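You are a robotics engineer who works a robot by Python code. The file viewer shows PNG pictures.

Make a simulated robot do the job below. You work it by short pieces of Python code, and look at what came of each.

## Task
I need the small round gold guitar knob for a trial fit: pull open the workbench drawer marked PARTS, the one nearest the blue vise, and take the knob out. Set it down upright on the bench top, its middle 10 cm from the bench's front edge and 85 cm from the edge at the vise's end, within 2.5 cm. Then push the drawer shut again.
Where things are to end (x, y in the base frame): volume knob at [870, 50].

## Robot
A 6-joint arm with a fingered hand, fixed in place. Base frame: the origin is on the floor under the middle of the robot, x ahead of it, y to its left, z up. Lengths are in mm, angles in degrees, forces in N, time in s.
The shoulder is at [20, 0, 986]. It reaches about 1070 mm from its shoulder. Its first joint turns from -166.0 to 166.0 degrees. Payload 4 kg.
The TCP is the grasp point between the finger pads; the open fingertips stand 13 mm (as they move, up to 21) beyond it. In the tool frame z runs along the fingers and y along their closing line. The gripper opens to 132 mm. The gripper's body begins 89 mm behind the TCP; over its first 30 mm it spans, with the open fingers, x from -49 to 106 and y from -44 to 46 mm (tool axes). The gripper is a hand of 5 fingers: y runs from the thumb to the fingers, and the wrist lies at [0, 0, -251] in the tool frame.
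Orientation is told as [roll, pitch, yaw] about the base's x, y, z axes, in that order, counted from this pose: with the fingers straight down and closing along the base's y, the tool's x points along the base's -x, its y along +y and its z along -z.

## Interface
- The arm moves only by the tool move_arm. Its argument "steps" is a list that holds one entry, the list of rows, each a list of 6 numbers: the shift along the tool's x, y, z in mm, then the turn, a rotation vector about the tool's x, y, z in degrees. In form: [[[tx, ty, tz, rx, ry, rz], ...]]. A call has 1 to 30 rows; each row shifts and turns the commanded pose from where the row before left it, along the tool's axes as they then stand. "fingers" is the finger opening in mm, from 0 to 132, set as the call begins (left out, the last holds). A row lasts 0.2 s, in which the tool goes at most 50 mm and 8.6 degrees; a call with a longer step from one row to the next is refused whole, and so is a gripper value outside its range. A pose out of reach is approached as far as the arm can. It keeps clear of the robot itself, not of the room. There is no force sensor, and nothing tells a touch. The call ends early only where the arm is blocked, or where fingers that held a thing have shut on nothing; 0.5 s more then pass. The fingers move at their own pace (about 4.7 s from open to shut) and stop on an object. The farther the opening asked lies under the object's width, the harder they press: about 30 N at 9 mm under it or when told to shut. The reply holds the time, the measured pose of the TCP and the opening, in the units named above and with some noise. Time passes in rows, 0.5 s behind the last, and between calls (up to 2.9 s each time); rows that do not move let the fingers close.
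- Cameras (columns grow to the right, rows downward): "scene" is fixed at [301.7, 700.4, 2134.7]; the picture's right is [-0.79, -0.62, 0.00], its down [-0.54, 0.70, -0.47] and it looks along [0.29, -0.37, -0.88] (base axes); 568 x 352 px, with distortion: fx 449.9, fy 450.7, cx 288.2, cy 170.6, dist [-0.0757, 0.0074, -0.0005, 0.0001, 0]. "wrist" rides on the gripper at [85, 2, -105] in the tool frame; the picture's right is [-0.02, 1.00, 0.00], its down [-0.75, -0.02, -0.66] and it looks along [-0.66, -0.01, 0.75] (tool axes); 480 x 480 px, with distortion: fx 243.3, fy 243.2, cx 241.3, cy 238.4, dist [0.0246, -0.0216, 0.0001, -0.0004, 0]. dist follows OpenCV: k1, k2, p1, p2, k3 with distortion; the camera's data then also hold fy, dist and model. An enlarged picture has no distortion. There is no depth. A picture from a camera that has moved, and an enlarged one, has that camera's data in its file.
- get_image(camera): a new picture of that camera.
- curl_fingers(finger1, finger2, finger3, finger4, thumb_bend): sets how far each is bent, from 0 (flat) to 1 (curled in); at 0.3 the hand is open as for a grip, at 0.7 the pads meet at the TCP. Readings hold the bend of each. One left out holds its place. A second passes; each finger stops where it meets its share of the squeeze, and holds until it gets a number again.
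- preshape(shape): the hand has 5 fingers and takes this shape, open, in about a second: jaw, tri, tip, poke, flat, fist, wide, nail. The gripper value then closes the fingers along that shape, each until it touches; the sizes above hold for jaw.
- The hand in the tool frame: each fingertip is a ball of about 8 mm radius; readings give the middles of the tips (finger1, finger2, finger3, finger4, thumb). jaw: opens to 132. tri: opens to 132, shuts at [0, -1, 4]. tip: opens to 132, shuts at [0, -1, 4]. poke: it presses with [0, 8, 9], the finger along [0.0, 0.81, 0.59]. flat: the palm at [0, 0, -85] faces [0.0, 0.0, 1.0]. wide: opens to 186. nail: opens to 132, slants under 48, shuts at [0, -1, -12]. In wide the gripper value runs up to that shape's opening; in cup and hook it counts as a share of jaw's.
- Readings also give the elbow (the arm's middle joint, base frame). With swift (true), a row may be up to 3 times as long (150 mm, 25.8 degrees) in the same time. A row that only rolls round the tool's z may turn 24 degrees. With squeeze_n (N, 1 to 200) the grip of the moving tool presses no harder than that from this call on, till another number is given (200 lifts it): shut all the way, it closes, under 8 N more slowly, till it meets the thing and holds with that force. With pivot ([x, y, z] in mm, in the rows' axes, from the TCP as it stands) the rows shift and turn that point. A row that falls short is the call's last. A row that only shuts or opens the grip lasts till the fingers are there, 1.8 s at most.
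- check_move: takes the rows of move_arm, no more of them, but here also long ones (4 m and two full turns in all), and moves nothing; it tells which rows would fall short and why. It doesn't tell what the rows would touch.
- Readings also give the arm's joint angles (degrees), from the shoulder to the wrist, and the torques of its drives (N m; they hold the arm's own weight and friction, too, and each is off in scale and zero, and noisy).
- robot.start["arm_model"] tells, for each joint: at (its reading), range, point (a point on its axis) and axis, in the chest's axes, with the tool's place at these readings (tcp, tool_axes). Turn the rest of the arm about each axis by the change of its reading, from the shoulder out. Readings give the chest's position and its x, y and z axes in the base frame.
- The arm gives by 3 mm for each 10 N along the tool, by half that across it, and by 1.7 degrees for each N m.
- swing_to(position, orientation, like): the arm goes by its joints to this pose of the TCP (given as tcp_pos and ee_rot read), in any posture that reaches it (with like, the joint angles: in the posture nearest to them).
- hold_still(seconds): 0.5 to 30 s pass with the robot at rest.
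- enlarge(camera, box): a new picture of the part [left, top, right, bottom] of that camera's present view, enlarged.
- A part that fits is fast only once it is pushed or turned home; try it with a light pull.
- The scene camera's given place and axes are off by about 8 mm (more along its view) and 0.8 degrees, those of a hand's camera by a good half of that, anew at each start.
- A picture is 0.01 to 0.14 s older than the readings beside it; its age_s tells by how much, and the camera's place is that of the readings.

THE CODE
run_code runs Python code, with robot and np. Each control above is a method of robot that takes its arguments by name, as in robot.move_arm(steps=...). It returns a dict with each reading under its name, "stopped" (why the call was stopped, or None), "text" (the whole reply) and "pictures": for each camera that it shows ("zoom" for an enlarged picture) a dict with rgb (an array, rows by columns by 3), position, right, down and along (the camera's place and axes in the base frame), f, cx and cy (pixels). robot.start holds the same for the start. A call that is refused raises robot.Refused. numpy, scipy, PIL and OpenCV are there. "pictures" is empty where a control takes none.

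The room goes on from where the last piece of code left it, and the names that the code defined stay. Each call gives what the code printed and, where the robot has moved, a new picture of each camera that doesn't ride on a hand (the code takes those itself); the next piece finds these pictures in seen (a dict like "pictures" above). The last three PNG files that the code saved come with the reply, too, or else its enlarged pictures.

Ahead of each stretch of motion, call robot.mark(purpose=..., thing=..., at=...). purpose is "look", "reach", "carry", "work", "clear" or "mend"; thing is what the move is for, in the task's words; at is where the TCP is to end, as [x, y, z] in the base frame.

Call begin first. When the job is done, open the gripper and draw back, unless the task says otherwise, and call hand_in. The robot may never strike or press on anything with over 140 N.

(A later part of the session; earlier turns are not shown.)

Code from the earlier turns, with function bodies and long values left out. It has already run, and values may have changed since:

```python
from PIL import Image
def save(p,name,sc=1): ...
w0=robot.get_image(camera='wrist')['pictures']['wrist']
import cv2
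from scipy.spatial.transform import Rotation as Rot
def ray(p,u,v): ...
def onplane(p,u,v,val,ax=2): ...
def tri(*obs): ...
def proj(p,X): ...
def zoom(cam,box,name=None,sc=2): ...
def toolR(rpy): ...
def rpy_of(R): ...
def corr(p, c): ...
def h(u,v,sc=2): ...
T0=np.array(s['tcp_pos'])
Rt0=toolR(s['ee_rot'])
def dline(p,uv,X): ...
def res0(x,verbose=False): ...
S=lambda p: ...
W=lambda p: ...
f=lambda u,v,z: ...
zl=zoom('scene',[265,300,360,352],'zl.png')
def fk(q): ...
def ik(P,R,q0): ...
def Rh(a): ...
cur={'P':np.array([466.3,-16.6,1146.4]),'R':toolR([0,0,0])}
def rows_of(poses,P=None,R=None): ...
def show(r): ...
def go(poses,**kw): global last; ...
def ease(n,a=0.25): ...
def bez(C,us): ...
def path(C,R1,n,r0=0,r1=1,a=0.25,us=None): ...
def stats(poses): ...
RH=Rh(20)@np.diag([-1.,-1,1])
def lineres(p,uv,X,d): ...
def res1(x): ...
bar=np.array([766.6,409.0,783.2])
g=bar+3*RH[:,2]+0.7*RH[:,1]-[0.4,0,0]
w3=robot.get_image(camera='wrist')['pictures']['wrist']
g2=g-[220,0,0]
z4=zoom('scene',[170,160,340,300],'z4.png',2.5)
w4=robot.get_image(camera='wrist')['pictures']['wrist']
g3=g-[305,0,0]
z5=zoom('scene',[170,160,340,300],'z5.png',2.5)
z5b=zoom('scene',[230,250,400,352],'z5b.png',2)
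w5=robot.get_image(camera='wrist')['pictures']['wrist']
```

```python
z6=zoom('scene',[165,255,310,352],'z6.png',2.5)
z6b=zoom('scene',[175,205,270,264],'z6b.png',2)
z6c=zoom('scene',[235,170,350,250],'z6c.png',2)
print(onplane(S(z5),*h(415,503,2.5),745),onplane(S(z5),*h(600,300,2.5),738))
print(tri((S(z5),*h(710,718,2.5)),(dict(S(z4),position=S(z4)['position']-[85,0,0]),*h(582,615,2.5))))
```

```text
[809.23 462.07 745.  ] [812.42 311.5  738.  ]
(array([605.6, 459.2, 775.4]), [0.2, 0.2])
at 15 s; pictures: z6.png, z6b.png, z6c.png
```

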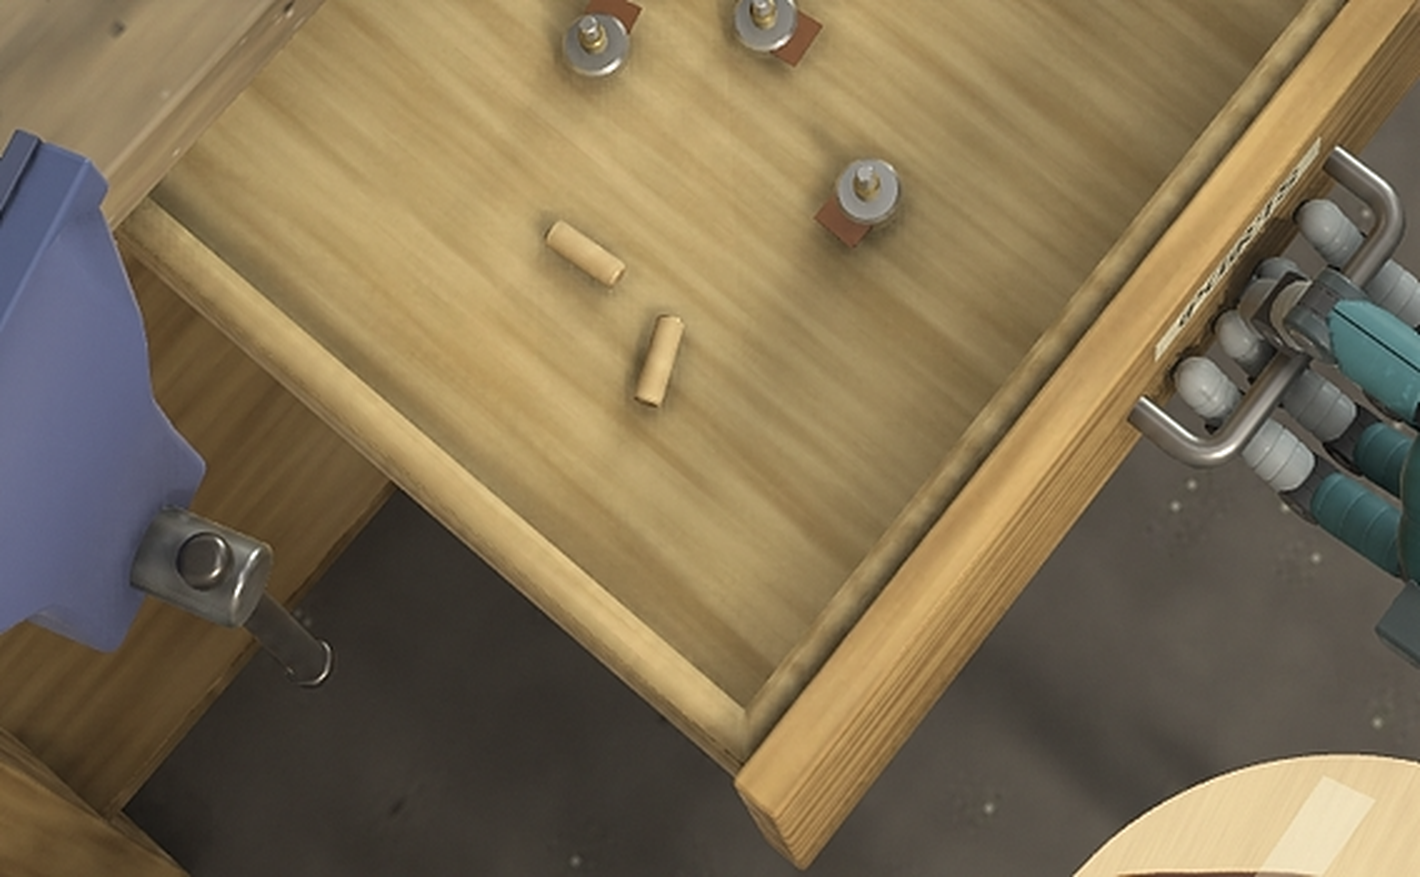

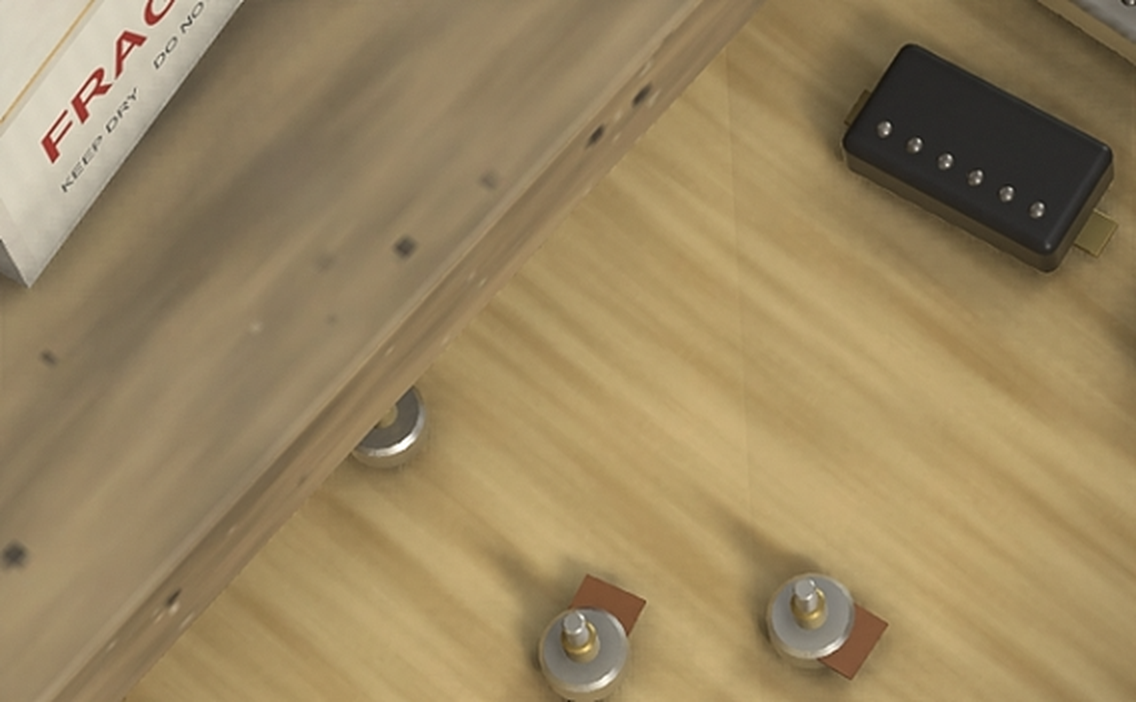

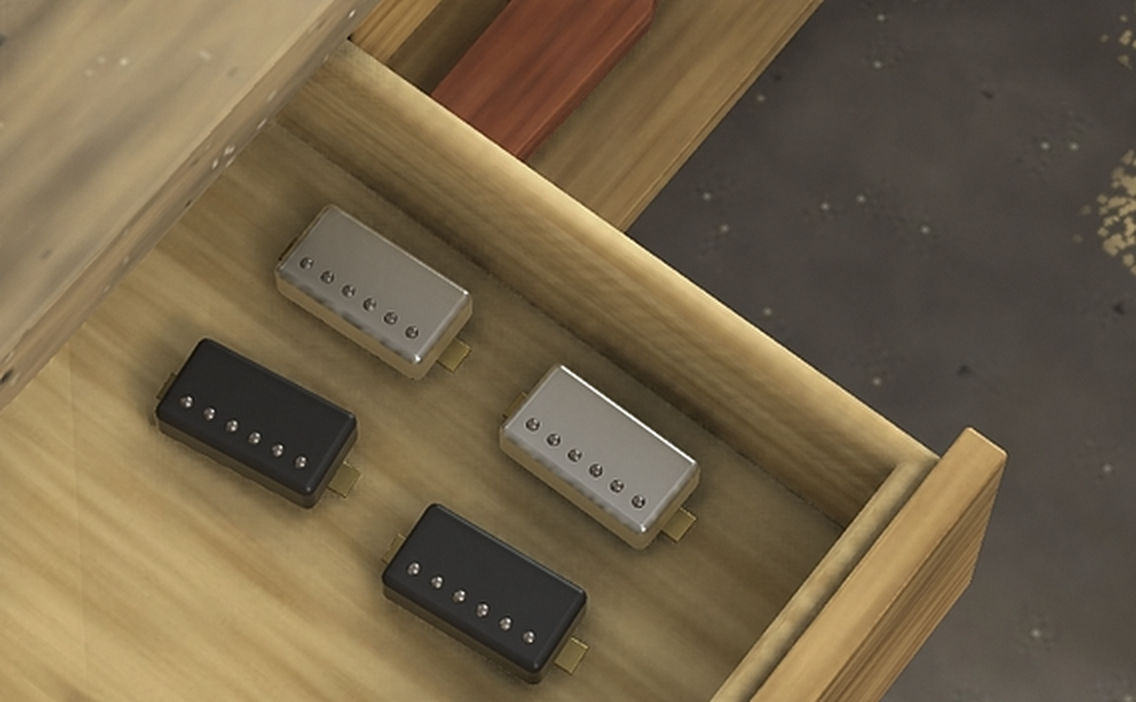

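```python
g4=g-[358,0,0]
robot.mark(purpose='work',thing='drawer marked PARTS',at=g4.tolist())
r=go(path([g4],RH,8,a=.35))
z7=zoom('scene',[170,160,340,300],'z7.png',2.5)
z7b=zoom('scene',[230,250,400,352],'z7b.png',2)
w7=robot.get_image(camera='wrist')['pictures']['wrist'];save(w7,'w7.png',2)
```

```text
{'t': 17.0, 'stopped': None, 'tcp_pos': [432.7, 407.2, 780.1], 'ee_rot': [-70.1, -0.3, 89.4], 'grip_width': 0.0, 'shape': 'jaw', 'bend': [0.73, 0.73, 0.73, 0.73, 0.7], 'fingertips': [[34.8, -0.1, 4.0], [12.0, 0.5, 3.9], [-11.4, 0.3, 4.4], [-35.4, 0.3, 4.0], [0.0, -9.2, 2.9]], 'joint angles': [-77.2, 61.2, 0.0, 122.6, 70.5, -12.9, -90.4], 'joint torques': [-21.34, -26.76, -0.42, 5.96, -4.97, 0.86, 0.13]}
cmd [410.78 409.   781.52] [-70.   0.  90.] err [21.92 -1.8  -1.42] [ 0.3 -0.1 -0.6]
at 17 s; pictures: scene, z7.png, z7b.png, w7.png
```

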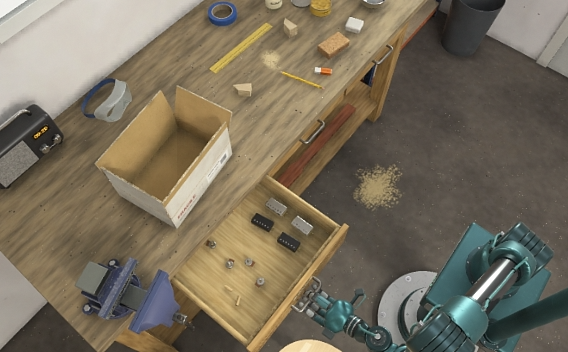

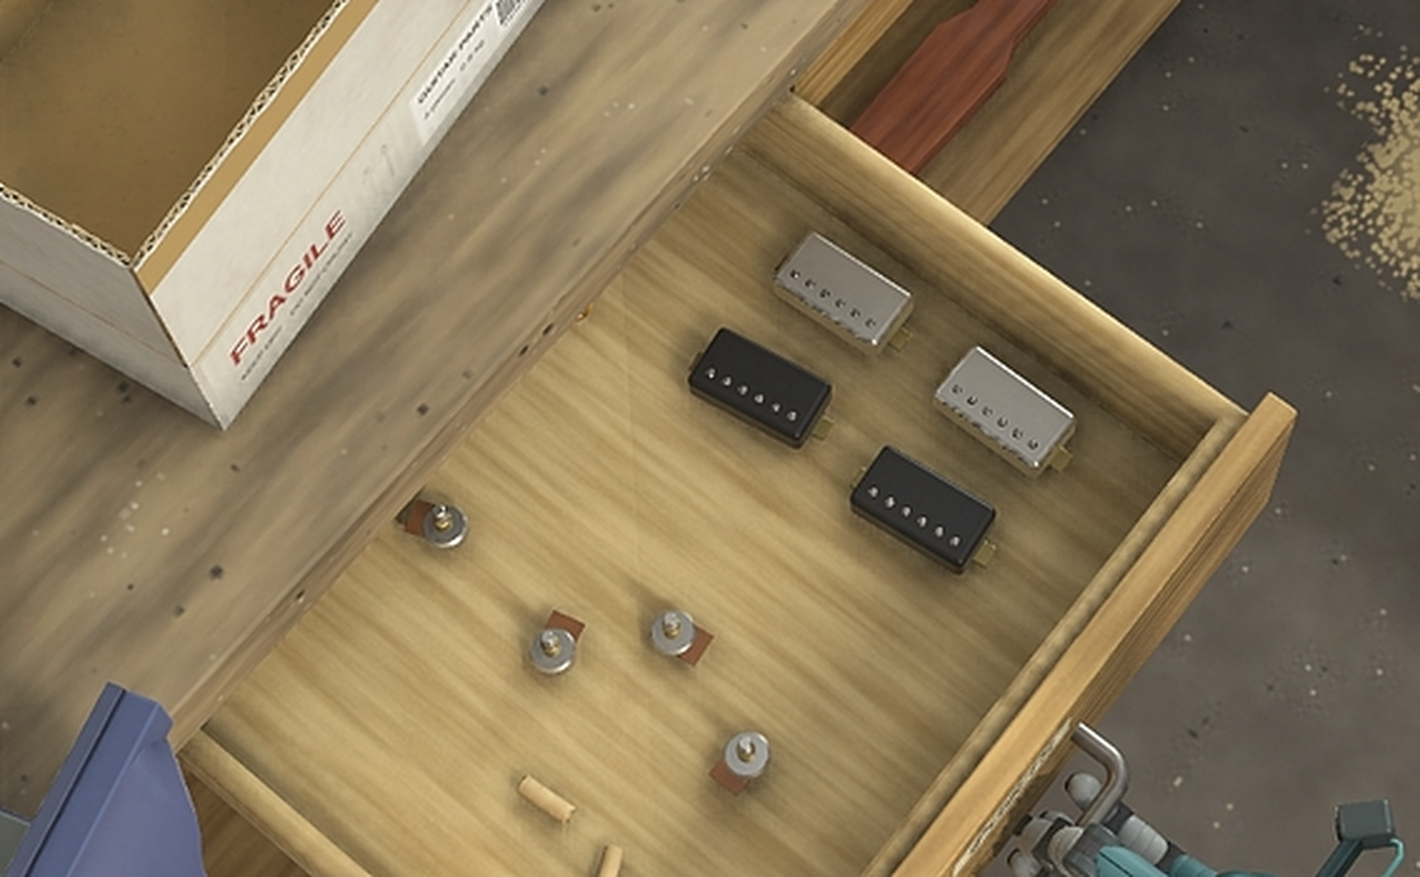

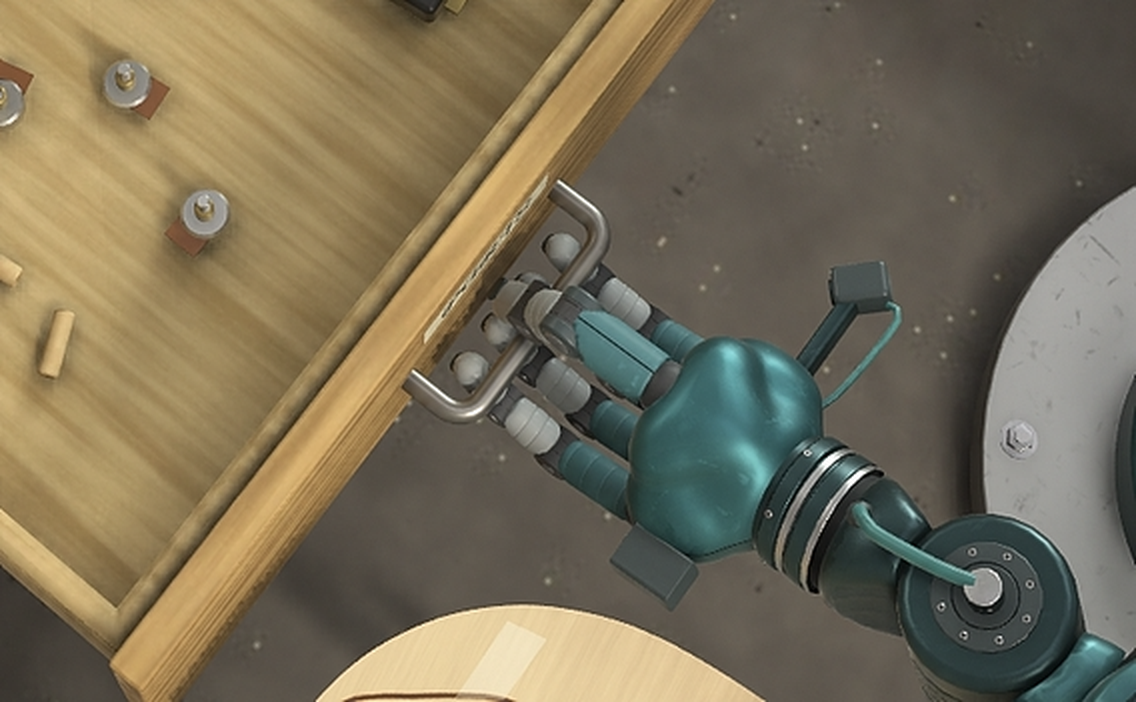

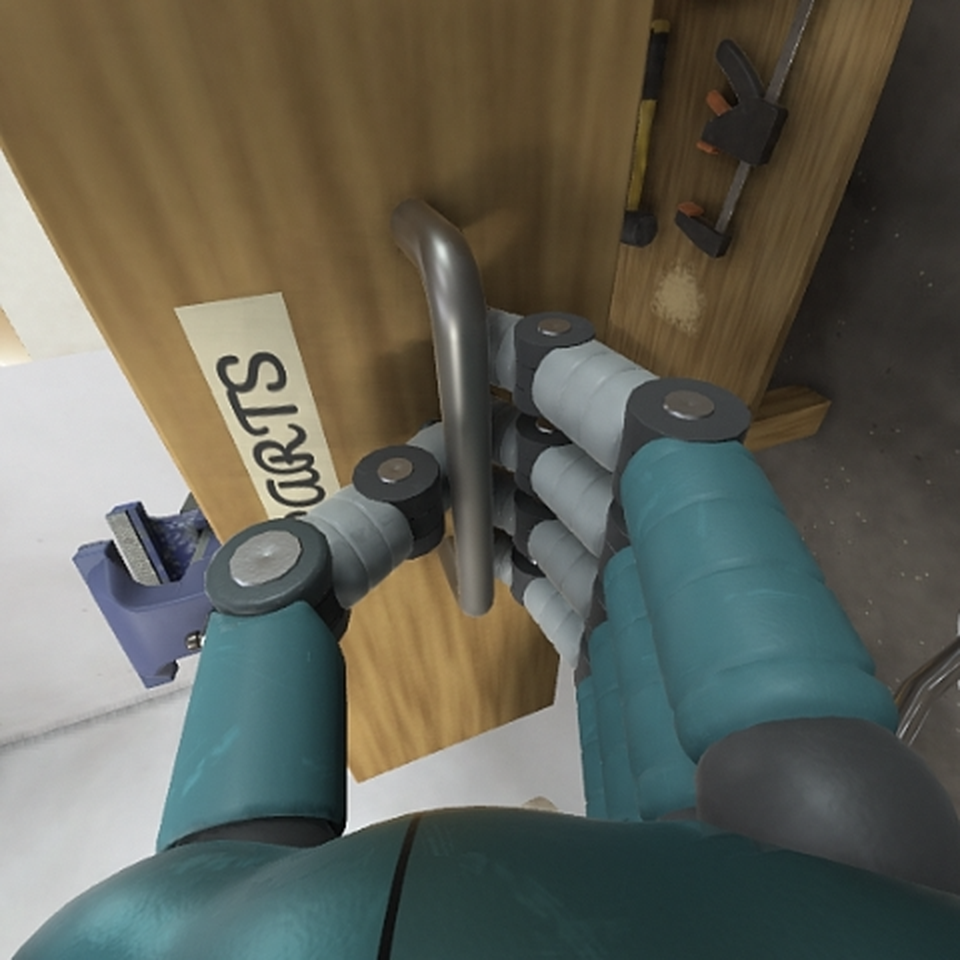

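```python
print('bar',onplane(S(z7b),*h(583,272),783.1),onplane(S(z5b),*h(540,238),783.1))
g5=np.array([428.5,409,781.5])
robot.mark(purpose='clear',thing='handle of the drawer marked PARTS',at=g5.tolist())
r=go([(cur['P']+(g5-cur['P'])*u,RH) for u in(.7,1,1,1)],fingers=30)
z8=zoom('scene',[205,185,300,244],'z8.png',2.5)
z8b=zoom('scene',[230,250,400,352],'z8b.png',2)
w8=robot.get_image(camera='wrist')['pictures']['wrist'];save(w8,'w8.png',2)
```

```text
bar [423.61 377.36 783.1 ] [448.51 376.99 783.1 ]
{'t': 18.3, 'stopped': None, 'tcp_pos': [429.2, 408.7, 782.3], 'ee_rot': [-70.2, 0.0, 89.9], 'grip_width': 27.4, 'shape': 'jaw', 'bend': [0.64, 0.64, 0.64, 0.63, 0.61], 'fingertips': [[35.2, 19.0, 3.8], [11.8, 18.9, 4.0], [-11.6, 18.4, 3.7], [-35.0, 20.5, 3.8], [0.1, -24.2, 3.2]], 'joint angles': [-77.4, 61.1, 0.0, 122.8, 70.5, -13.0, -90.5], 'joint torques': [0.0, -29.91, -0.45, -1.02, 3.27, -0.12, 0.16]}
cmd [428.5 409.  781.5] [-70.   0.  90.] err [ 0.7 -0.3  0.8] [-0.  -0.2 -0.1]
at 18 s; pictures: scene, z8.png, z8b.png, w8.png
```

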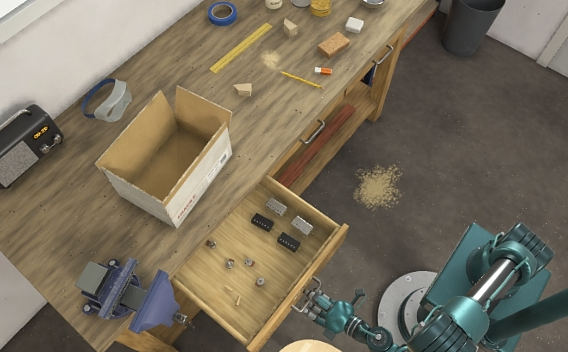

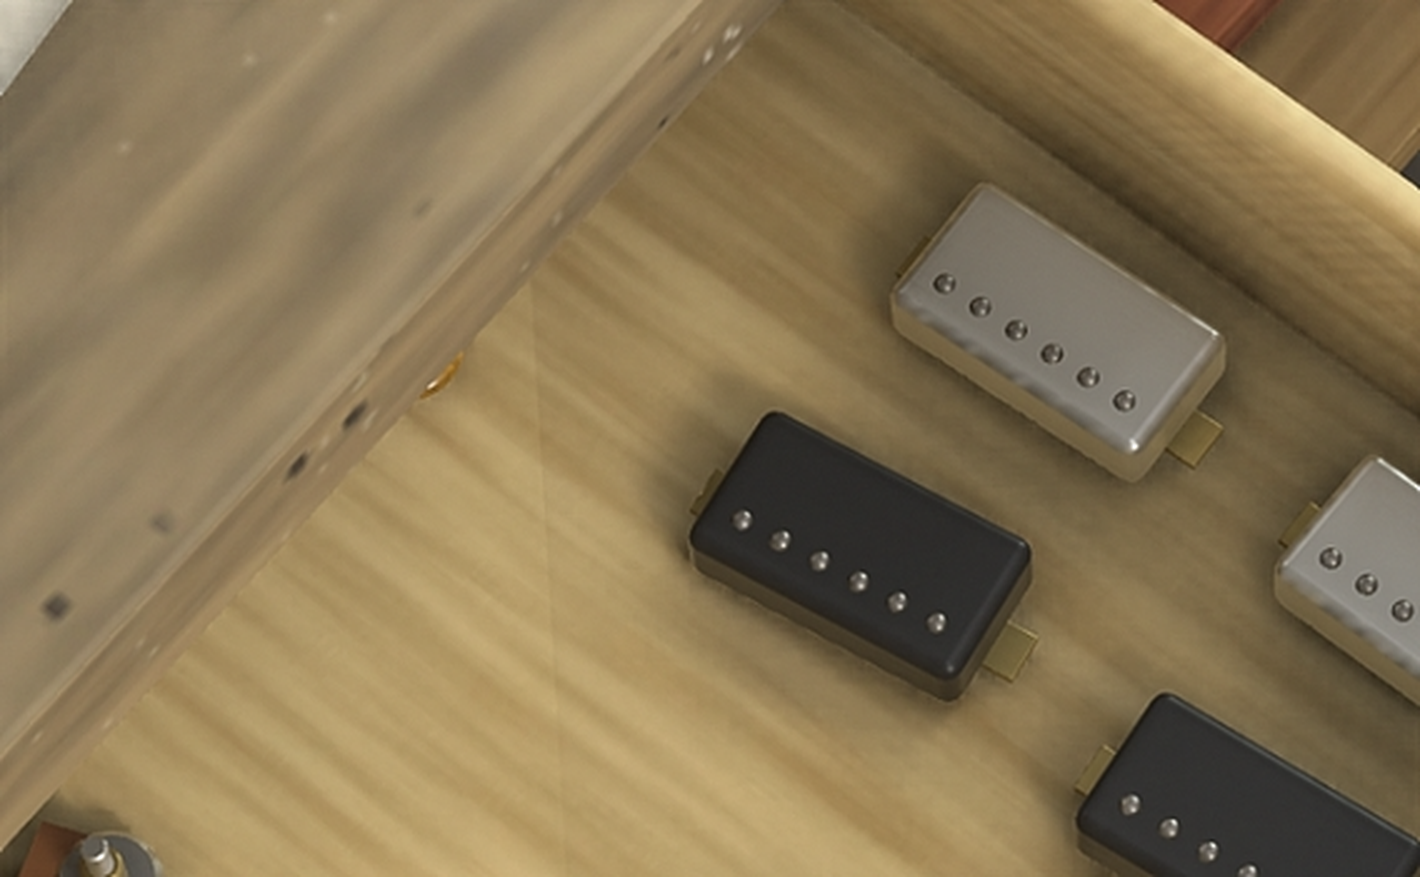

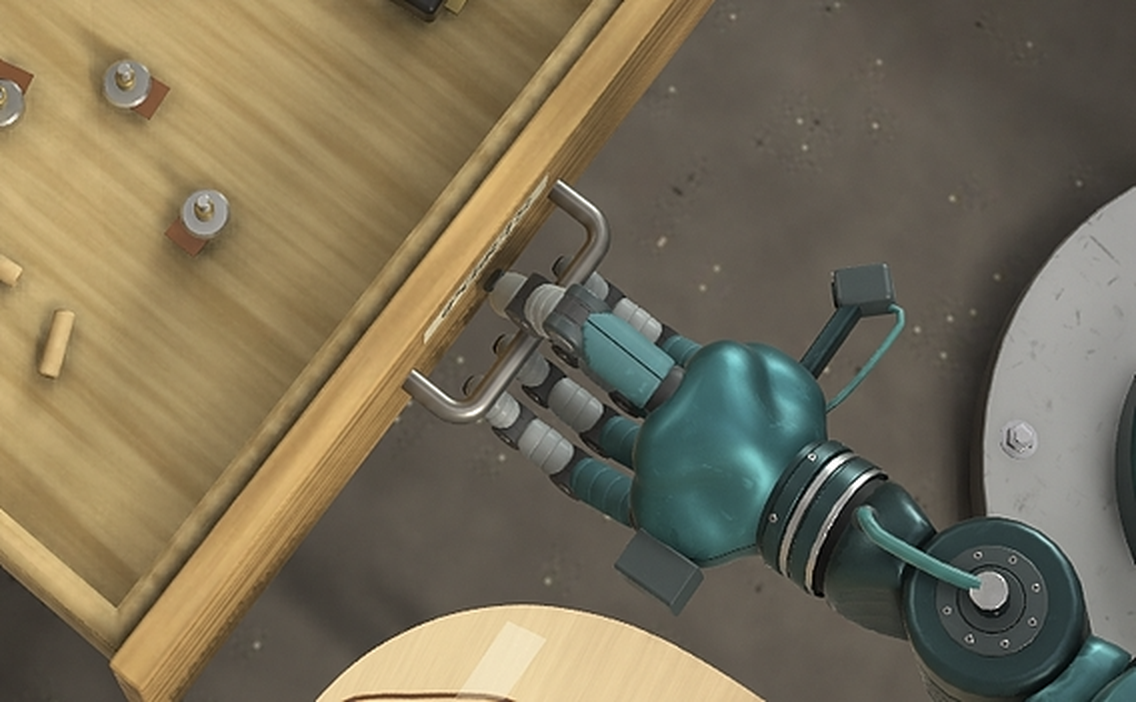

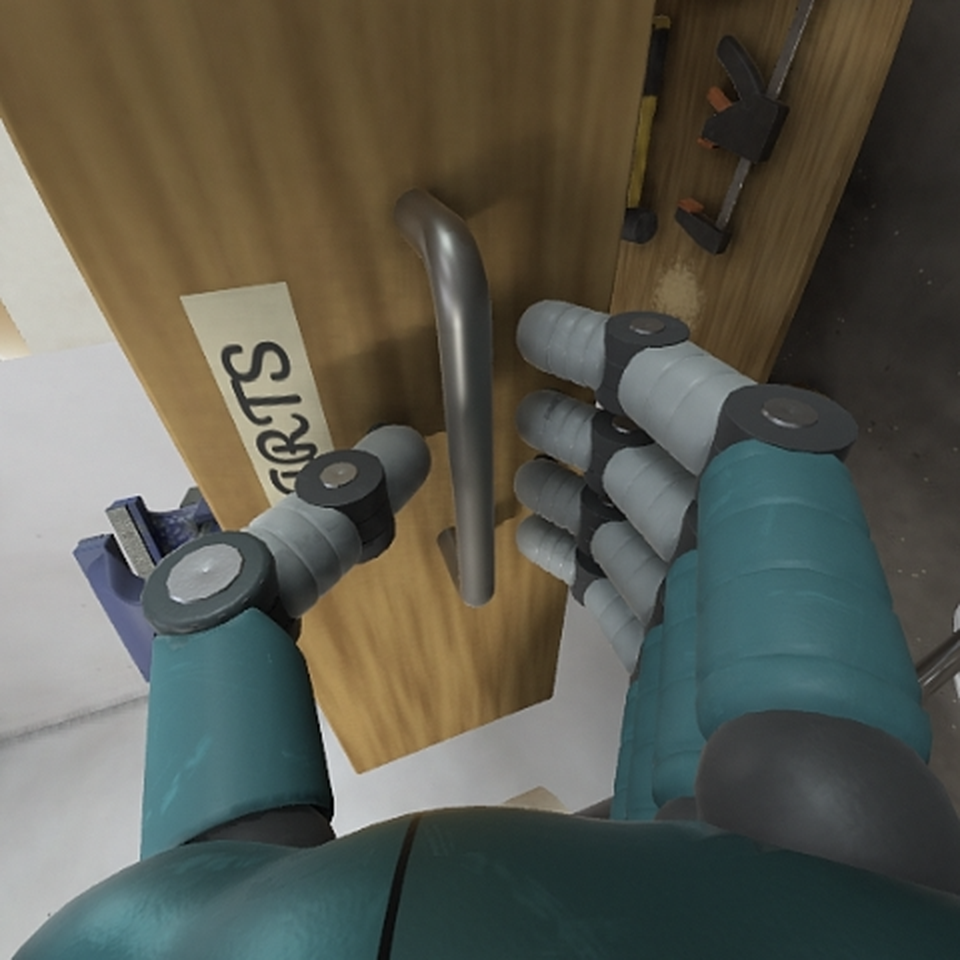

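```python
def ortho(p,z,x0,x1,y0,y1,res=0.5,dx=0):
    xs=np.arange(x1,x0,-res);ys=np.arange(y1,y0,-res)
    X,Y=np.meshgrid(xs,ys,indexing='ij')
    uv=proj(p,np.c_[X.ravel()+dx,Y.ravel(),np.full(X.size,z)]).reshape(X.shape+(2,)).astype('float32')
    return cv2.remap(np.asarray(p['rgb']).astype('uint8'),uv[...,0],uv[...,1],cv2.INTER_CUBIC)
xb4=onplane(S(z4),*h(925,665,2.5),783.1);xb7=onplane(S(z7),*h(1104,800,2.5),783.1);print(xb4,xb7)
def hp(im):
    g=im.astype('float32').mean(2);return cv2.GaussianBlur(g,(0,0),1.5)-cv2.GaussianBlur(g,(0,0),10)
for z in range(725,760,3):
    a=hp(ortho(S(z5),z,560,690,350,600,1));b=hp(ortho(S(z4),z,560,690,350,600,1,dx=85.1))
    m=np.ones(a.shape,bool);m[:,100:175]=False
    m2=m.copy();m2[:,:100]=False
    print(z,round(np.corrcoef(a[m],b[m])[0,1],3),round(np.corrcoef(a[m2],b[m2])[0,1],3))
# finger joints
cam_t=dict(w0,position=np.array([85,2,-105.]),right=Rt0.T@w0['right'],down=Rt0.T@w0['down'],along=Rt0.T@w0['along'])
cam_t['position']=Rt0.T@(w0['position']-T0);print(cam_t['position'],W(cam_t)['position'])
for nm,d in {'0.3':((903,436),(848,334),(167,587),(171,481)),'0.49':((888,432),(757,331),(143,597),(262,480)),'0.61':((808,412),(667,324),(198,576),(333,474)),'0.75':((700,404),(555,327),(265,560),(408,477))}.items():
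    print(nm,[onplane(W(cam_t),*h(*uv),xx,0)[1:].round(1).tolist() for uv,xx in zip(d,(46.5,45,14,12))])
o=ortho(S(z7),765,440,860,160,660,0.5)
for x in range(450,860,50): cv2.line(o,(0,(860-x)*2),(1000,(860-x)*2),(255,255,255),1);cv2.putText(o,str(x),(0,(860-x)*2),0,.5,(255,0,0))
for y in range(200,660,50): cv2.line(o,((660-y)*2,0),((660-y)*2,840),(255,255,255),1);cv2.putText(o,str(y),((660-y)*2,12),0,.5,(255,0,0))
Image.fromarray(o).save('o.png')
print([onplane(S(z8),*h(*uv,2.5),745) for uv in((420,400),(449,385),(463,353))])
xf8=796.7-343
print('front top',onplane(W(w8),*h(358,773),xf8,0),onplane(W(w8),*h(552,697),xf8,0),onplane(W(w8),*h(60,300),xf8,0))
z9=zoom('scene',[295,275,390,345],'z9.png',2.5)
```

```text
[536.71 374.03 783.1 ] [426.58 373.16 783.1 ]
725 0.206 0.926
728 0.215 0.926
731 0.225 0.93
734 0.235 0.937
737 0.246 0.942
740 0.256 0.947
743 0.266 0.952
746 0.274 0.958
749 0.282 0.962
752 0.29 0.966
755 0.301 0.97
758 0.311 0.974
[  83.72    1.6  -105.35] [  81.17    3.69 -100.38]
0.3 [[51.0, -55.5], [61.7, -26.4], [-51.7, -49.6], [-66.2, -19.7]]
0.49 [[49.8, -54.7], [48.1, -24.3], [-54.8, -51.6], [-46.1, -20.2]]
0.61 [[42.9, -50.2], [34.6, -20.4], [-47.3, -47.5], [-30.9, -18.8]]
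0.75 [[30.6, -47.7], [15.5, -20.1], [-36.8, -44.3], [-14.2, -20.5]]
[array([811.2 , 332.08, 745.  ]), array([808.46, 325.16, 745.  ]), array([811.23, 317.15, 745.  ])]
front top [453.7  630.67 852.7 ] [453.7  631.93 731.98] [453.7  361.17 858.29]
at 18 s; pictures: o.png, z9.png
```

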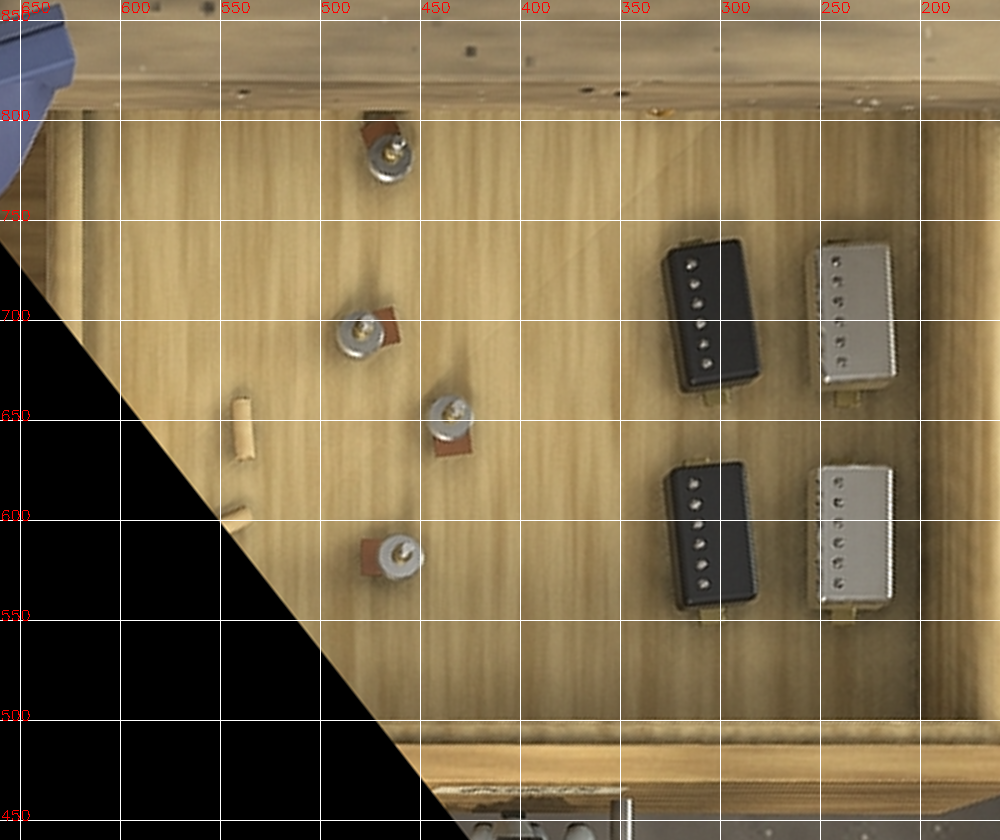

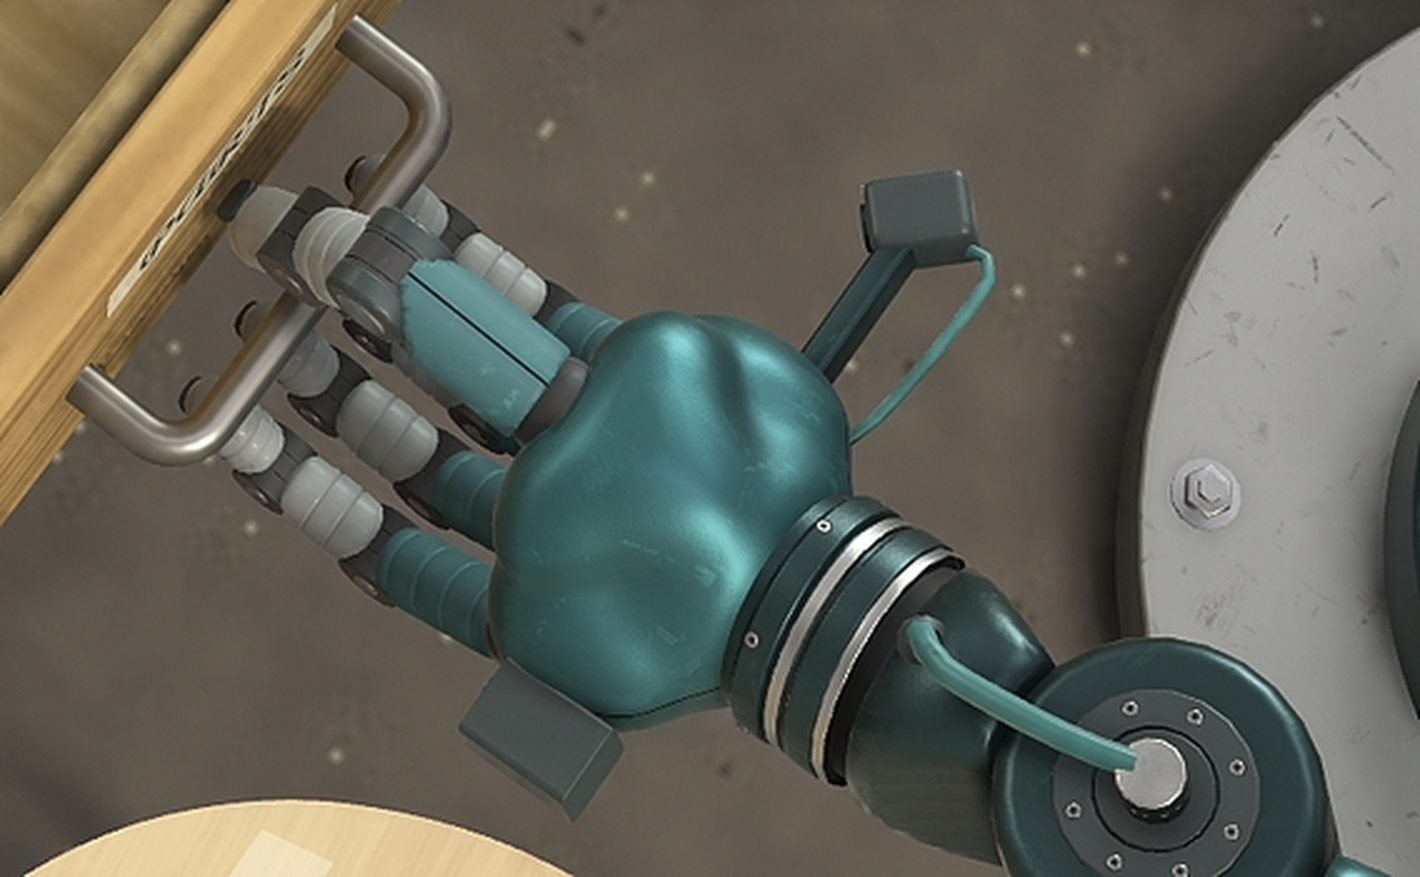

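```python
def Rar(a,roll,psi=0):
    # a: pitch below horizontal; roll 0 thumb up, 90 camera down, 180 fingers up; psi heading
    return Rot.from_euler('z',psi,degrees=True).as_matrix()@Rh(a)@np.diag([-1.,-1,1])@Rot.from_euler('z',roll,degrees=True).as_matrix()
print(Rar(90,90).round(2))
FB={0.3:[(33,-88),(53,-52),(65,-22),(74,5)],0.49:[(33,-88),(52,-51),(50,-21),(43,5)],0.61:[(33,-88),(44,-48),(36,-18),(23,5)],0.75:[(33,-88),(31,-46),(16,-18),(-1,1)]}
TB={0.3:[(-30,-88),(-52,-50),(-66,-20),(-76,3)],0.49:[(-30,-88),(-55,-51),(-46,-20),(-45,3)],0.61:[(-30,-88),(-47,-47),(-31,-19),(-25,3)],0.75:[(-30,-88),(-36,-44),(-13,-20),(-2.5,-1)]}
def chain(T,b):
    k=sorted(T);A=np.array([T[i] for i in k],float)
    return np.array([[np.interp(b,k,A[:,j,c]) for c in range(2)] for j in range(4)])
def hand(bends):
    S_=[];N=[]
    for nm,x,b,T,rs in zip(('f1','f2','f3','f4','th'),(35,11.7,-11.7,-35,0),bends,[FB]*4+[TB],[(12,11.5,10,8.3)]*4+[(14,14,11.5,10)]):
        c=chain(T,b)
        for j in range(3):
            for t in np.linspace(0,1,5):
                p=c[j]*(1-t)+c[j+1]*t;S_.append([x,p[0],p[1],rs[j]*(1-t)+rs[j+1]*t]);N.append(nm+'_%d'%j)
    for z in(-99,-111,-123):
        for x in np.linspace(-36,36,7):
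            for y in(31,15,0,-15): S_.append([x,y,z,15]);N.append('body')
        for x in(-8,0,8): S_.append([x,-30,z,15]);N.append('body')
        for y in(-12,0,12): S_.append([-60,y,z+2,11]);N.append('graybox')
    for z in range(-140,-230,-15): S_.append([0,0,z,38]);N.append('neck')
    S_.append([0,0,-251,62]);N.append('wrist')
    S_.append([93,2,-113,19]);N.append('cam')
    for x in(55,65,75): S_.append([x,2,-116,8]);N.append('cam')
    return np.array(S_),N
FL=750.
def obstacles(op=343):
    d=343-op
    return {'slab':([770,-900,858],[1450,900,898]),'front':([453.7+d,172,728],[473+d,645,857]),'fwall':([473+d,185,730],[490+d,635,835]),
    'handle':([418+d,349,778],[429+d,469,788.5]),'floor':([473+d,185,720],[950+d,635,FL]),'rwall':([473+d,183,730],[950+d,197,835]),'lwall':([473+d,620,730],[950+d,635,835]),
    'pick1':([660+d,280,FL],[741+d,329,FL+22]),'pick2':([550+d,280,FL],[631+d,328,FL+22]),'pick3':([550+d,212,FL],[741+d,258,FL+22]),
    'pot1':([772+d,452,FL],[803+d,478,FL+30]),'pot2':([682+d,460,FL],[708+d,493,FL+30]),'pot3':([634+d,422,FL],[665+d,448,FL+30]),'pot4':([570+d,448,FL],[595+d,480,FL+30]),
    'box':([846,185,898],[1110,555,1090]),'vise':([620,635,880],[950,830,1050])}
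def clear(poses,bends,op=343,skip=(),top=6):
    S_,N=hand(bends);best={}
    for i,(P,R) in enumerate(poses):
        X=S_[:,:3]@R.T+P
        for k,(lo,hi) in obstacles(op).items():
            if k in skip: continue
            q=np.maximum(np.array(lo)-X,X-np.array(hi));d=np.linalg.norm(np.maximum(q,0),axis=1)+np.minimum(q.max(1),0)-S_[:,3]
            j=d.argmin()
            if k not in best or d[j]<best[k][0]: best[k]=(round(float(d[j]),1),N[j],i)
    return sorted(best.items(),key=lambda kv:kv[1][0])[:top]
A1=np.array([520,365,930.]);RA1=Rar(50,90,-10)
pp=path([[350,409,795],[345,400,950],A1],RA1,20,0.12,1)
stats(pp);print(clear(pp,[.61]*5));print([clear([p],[.61]*5,top=1) for p in pp[:12]])
print(robot.check_move(steps=[rows_of(pp)])['text'])
q=last['joint angles']
for p in pp[::3]+pp[-1:]:
    q,e=ik(*p,q);print(p[0],q,round(e,1))
```

```text
[[-1. -0.  0.]
 [-0.  1.  0.]
 [-0. -0. -1.]]
max step 17.3236572372135 6.908590572524288
[('front', (6.5, 'th_2', 0)), ('handle', (8.0, 'th_2', 0)), ('fwall', (25.8, 'th_2', 0)), ('floor', (42.8, 'f1_2', 0)), ('pick2', (127.1, 'f1_2', 0)), ('pot4', (130.6, 'th_2', 0))]
[[('front', (6.5, 'th_2', 0))], [('handle', (8.2, 'th_2', 0))], [('handle', (10.0, 'f1_2', 0))], [('handle', (17.1, 'f4_2', 0))], [('handle', (25.3, 'f4_2', 0))], [('handle', (36.4, 'f4_2', 0))], [('handle', (49.3, 'f3_2', 0))], [('front', (59.2, 'th_2', 0))], [('front', (54.5, 'f4_2', 0))], [('front', (51.9, 'f4_2', 0))], [('front', (51.3, 'f3_2', 0))], [('front', (48.2, 'f2_2', 0))]]
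every row is in reach
fingertips at the last pose, as now bent (base frame): [[499.0, 388.0, 904.0], [517.0, 385.0, 919.0], [535.0, 382.0, 935.0], [552.0, 380.0, 950.0], [518.0, 341.0, 928.0]]
[425.84 409.   782.02] [-77.77  60.96   0.   123.18  70.42 -12.89 -90.26] 0.0
[395.3  408.13 799.17] [-81.72  58.35   0.   125.9   70.1   -8.72 -87.3 ] 0.0
[376.38 403.52 845.9 ] [-82.97  48.98   0.   124.97  65.21   2.12 -77.27] 0.0
[392.05 394.76 893.62] [-78.85  39.86   0.   121.98  60.35   9.13 -70.01] 0.0
[433.02 383.66 922.54] [-70.97  33.97   0.   117.34  53.79  13.11 -62.46] 0.0
[482.57 372.66 931.65] [-61.7   31.29   0.   112.4   44.99  15.52 -52.7 ] 0.0
[517.36 365.53 930.29] [-55.18  30.78   0.   109.22  37.89  16.52 -44.61] 0.0
[520. 365. 930.] [-54.69  30.77   0.   108.99  37.32  16.57 -43.95] 0.0
at 18 s; pictures: scene
```

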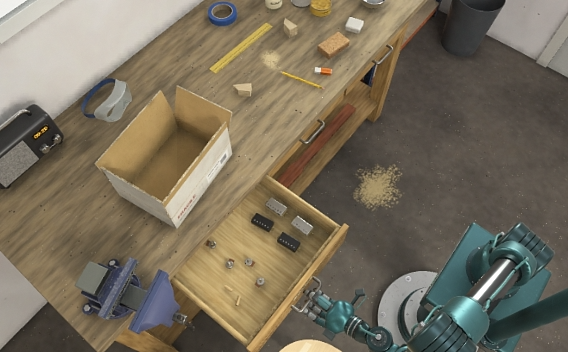

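```python
print(clear(pp[2:],[.52]*5,top=3))
robot.mark(purpose='reach',thing='gold guitar knob',at=[820,325,765])
r=go(pp,fingers=60)
w10=robot.get_image(camera='wrist')['pictures']['wrist'];save(w10,'w10.png',2)
u,v=proj(W(w10),[818,326,757])[0];print(u,v)
z10=zoom('wrist',[int(u)-40,int(v)-40,int(u)+40,int(v)+40],'z10.png')
z10b=zoom('wrist',[int(u)-110,max(0,int(v)-130),int(u)+110,max(0,int(v)-130)+220],'z10b.png')
```

```text
[('front', (19.9, 'th_2', 0)), ('handle', (23.9, 'f1_2', 0)), ('fwall', (39.2, 'th_2', 0))]
{'t': 22.7, 'stopped': None, 'tcp_pos': [519.7, 364.4, 929.6], 'ee_rot': [-0.3, -40.2, -9.8], 'grip_width': 59.1, 'shape': 'jaw', 'bend': [0.52, 0.52, 0.52, 0.52, 0.52], 'fingertips': [[35.3, 37.4, 5.0], [12.2, 38.7, 5.1], [-12.0, 37.7, 5.0], [-34.6, 37.9, 5.9], [-0.5, -38.8, 3.0]], 'joint angles': [-54.8, 30.9, 0.0, 109.0, 37.6, 16.6, -44.0], 'joint torques': [0.44, -26.39, -0.47, -8.04, 1.41, -0.83, 0.16]}
cmd [520. 365. 930.] [ -0. -40. -10.] err [-0.3 -0.6 -0.4] [-0.26 -0.16  0.01]
249.02950675095 167.88157583428688
at 23 s; pictures: scene, w10.png, z10.png, z10b.png
```

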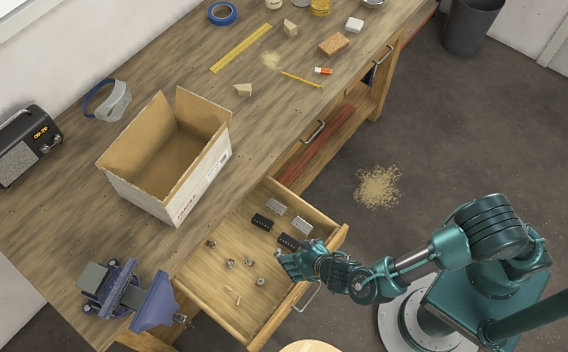

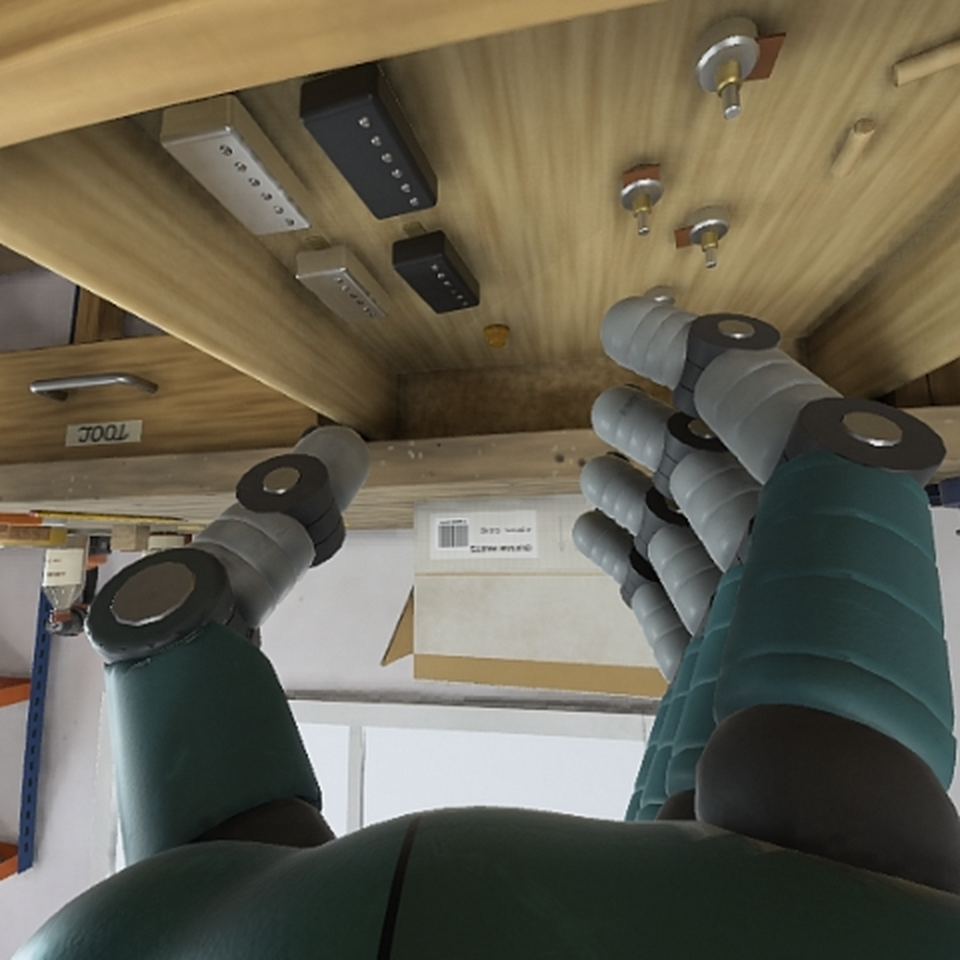

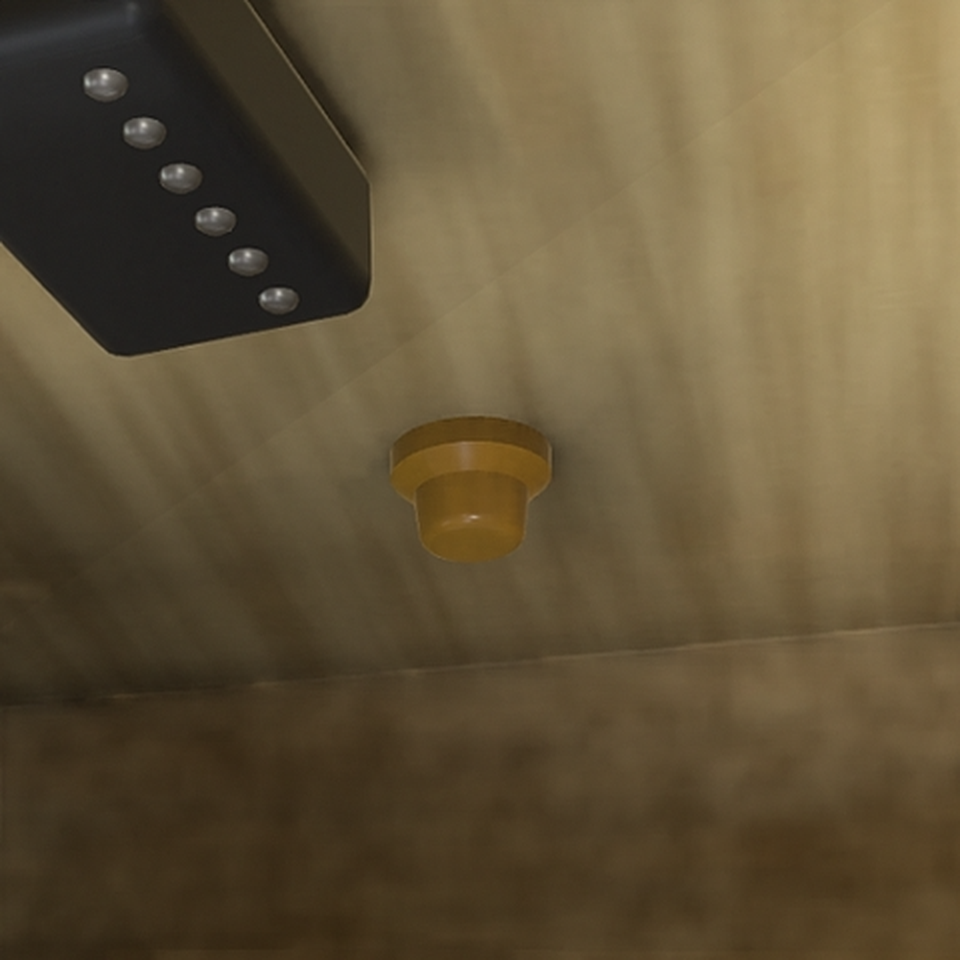

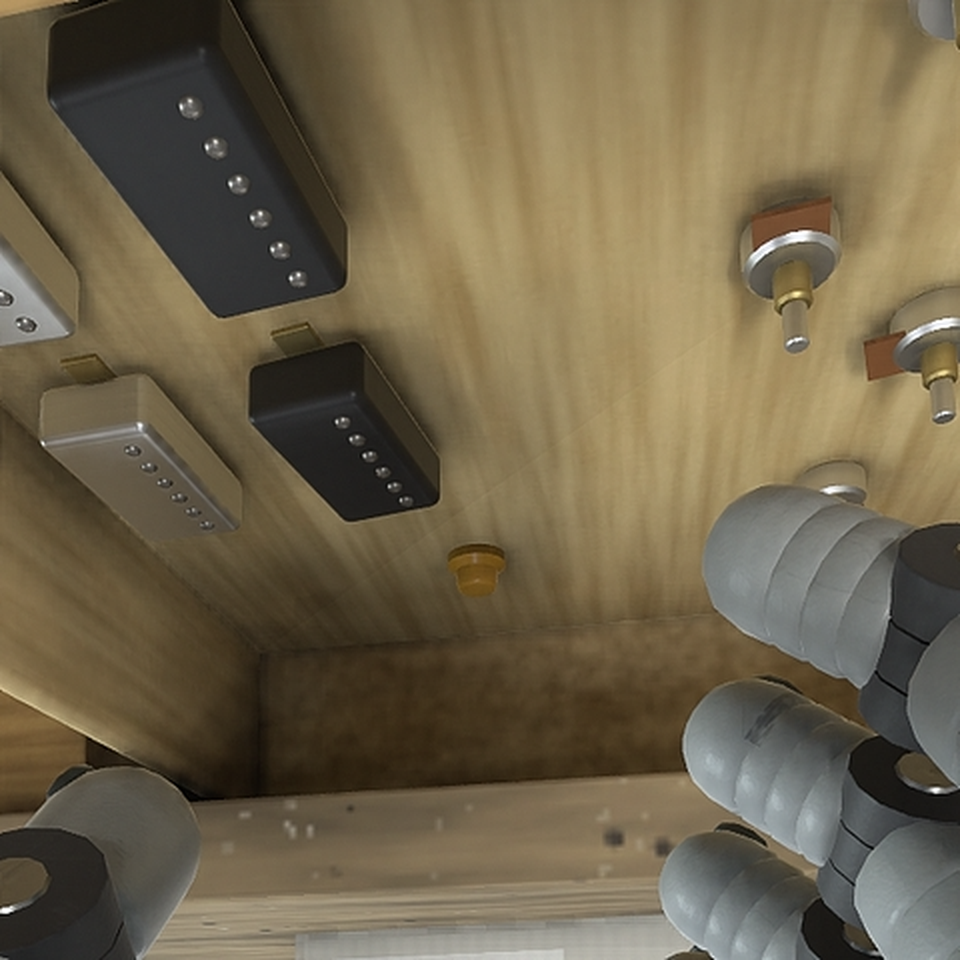

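```python
r10=last
print('screw',tri((W(z10),*h(105,84)),(S(z8),*h(936,622,2.5))),tri((W(z10),*h(279,300)),(S(z8),*h(742,520,2.5))))
print('pickup bottom corner',tri((W(z10b),*h(356,342)),(S(z8),*h(952,701,2.5))),tri((W(z10),*h(369,182)),(S(z8),*h(692,568,2.5))))
print('knob front',tri((W(z10),*h(471,416)),(S(z8),*h(446,390,2.5))))
print('pot top',tri((W(z10b),*h(796,344)),(S(z7),*h(672,621,2.5))),tri((W(z10b),*h(944,416)),(S(z7),*h(550,638,2.5))))
print('slab low',onplane(W(z10b),*h(450,783),770,0),'top',onplane(W(z10b),*h(450,888),770,0),'spots',onplane(W(z10b),*h(613,838),769.3,0),onplane(W(z10b),*h(663,848),769.3,0))
for fl in(744,748,752):
    f_=onplane(W(z10),*h(471,416),fl);l=onplane(W(z10),*h(390,452),fl);rr=onplane(W(z10),*h(552,450),fl);c=(l+rr)/2
    print(fl,f_,c,np.linalg.norm(l-rr),'top',onplane(W(z10),*h(471,540),c[0],0),'skirt',onplane(W(z10),*h(471,476),c[0],0),'cone',onplane(W(z10),*h(471,494),c[0],0),'back',onplane(W(z10),*h(471,665),fl))
# hand outline from scene picture z9 (pose g5)
Pg=np.array([429.2,408.7,782.3])
def toolplane(p,uv,P,R,y=0):
    o,d=ray(p,*uv);o=R.T@(o-P);d=R.T@d;return (o+d*(y-o[1])/d[1]).round(0)
print('cam',[toolplane(S(z9),h(*uv,2.5),Pg,RH,-10).tolist() for uv in((866,182),(962,170),(975,232),(876,247))])
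print('gray',[toolplane(S(z9),h(*uv,2.5),Pg,RH,-15).tolist() for uv in((508,660),(458,727),(577,792),(623,740))])
print('thumb',[toolplane(S(z9),h(*uv,2.5),Pg,RH,-24).tolist() for uv in((266,225),)])
```

```text
screw (array([676.1, 308.4, 772.4]), [0.7, 0.7]) (array([725.4, 316.2, 772.5]), [0.8, 0.8])
pickup bottom corner (array([666.7, 315.3, 753.9]), [0.8, 0.8]) (array([732.7, 326.6, 754. ]), [0.9, 0.9])
knob front (array([806.2, 327.3, 750.5]), [0.7, 0.7])
pot top (array([651.3, 433.6, 782.7]), [1.2, 1.2]) (array([693.7, 478.3, 782.6]), [0.9, 0.9])
slab low [770.   320.3  860.39] top [770.   319.58 899.24] spots [769.3  378.49 884.17] [769.3  395.56 888.64]
744 [819.7 324.5 744. ] [831.71 322.51 744.  ] 25.93988709515759 top [831.71 322.17 758.99] skirt [831.71 322.41 748.22] cone [831.71 322.34 751.26] back [921.66 307.55 744.  ]
748 [811.6  325.76 748.  ] [823.39 323.81 748.  ] 25.44447982197843 top [823.39 323.48 762.71] skirt [823.39 323.71 752.14] cone [823.39 323.64 755.12] back [911.61 309.13 748.  ]
752 [803.5  327.02 752.  ] [815.06 325.1  752.  ] 24.949072548799293 top [815.06 324.78 766.42] skirt [815.06 325.01 756.06] cone [815.06 324.94 758.98] back [901.57 310.72 752.  ]
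cam [[90.0, -10.0, -108.0], [105.0, -10.0, -126.0], [93.0, -10.0, -137.0], [78.0, -10.0, -119.0]]
gray [[-53.0, -15.0, -106.0], [-72.0, -15.0, -105.0], [-69.0, -15.0, -137.0], [-54.0, -15.0, -139.0]]
thumb [[-2.0, -24.0, 5.0]]
at 23 s; pictures: none, as the robot has not moved
```

```python
FL=750.5
robot.mark(purpose='reach',thing='gold guitar knob',at=[815,330,755])
r=robot.curl_fingers(thumb_bend=1.0);show(r)
w11=robot.get_image(camera='wrist');show(w11);w11=w11['pictures']['wrist'];save(w11,'w11.png',2)
z11=zoom('scene',[260,230,355,289],'z11.png',2)
```

```text
{'t': 24.0, 'stopped': None, 'tcp_pos': [519.7, 364.3, 929.7], 'ee_rot': [-0.3, -40.1, -9.8], 'grip_width': 35.5, 'shape': 'fingers', 'bend': [0.52, 0.52, 0.52, 0.52, 0.94], 'fingertips': [[35.3, 37.4, 5.0], [12.2, 38.7, 5.1], [-12.0, 37.7, 5.0], [-34.6, 37.9, 5.9], [0.1, 22.7, -29.2]], 'joint angles': [-54.8, 30.8, 0.0, 109.0, 37.6, 16.5, -44.1], 'joint torques': [0.12, -25.76, -0.43, -8.27, 1.53, -0.72, 0.2]}
{'t': None, 'stopped': None, 'tcp_pos': None, 'ee_rot': None, 'grip_width': None, 'shape': None, 'bend': None, 'fingertips': None, 'joint angles': None, 'joint torques': None}
at 24 s; pictures: scene, w11.png, z11.png
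```

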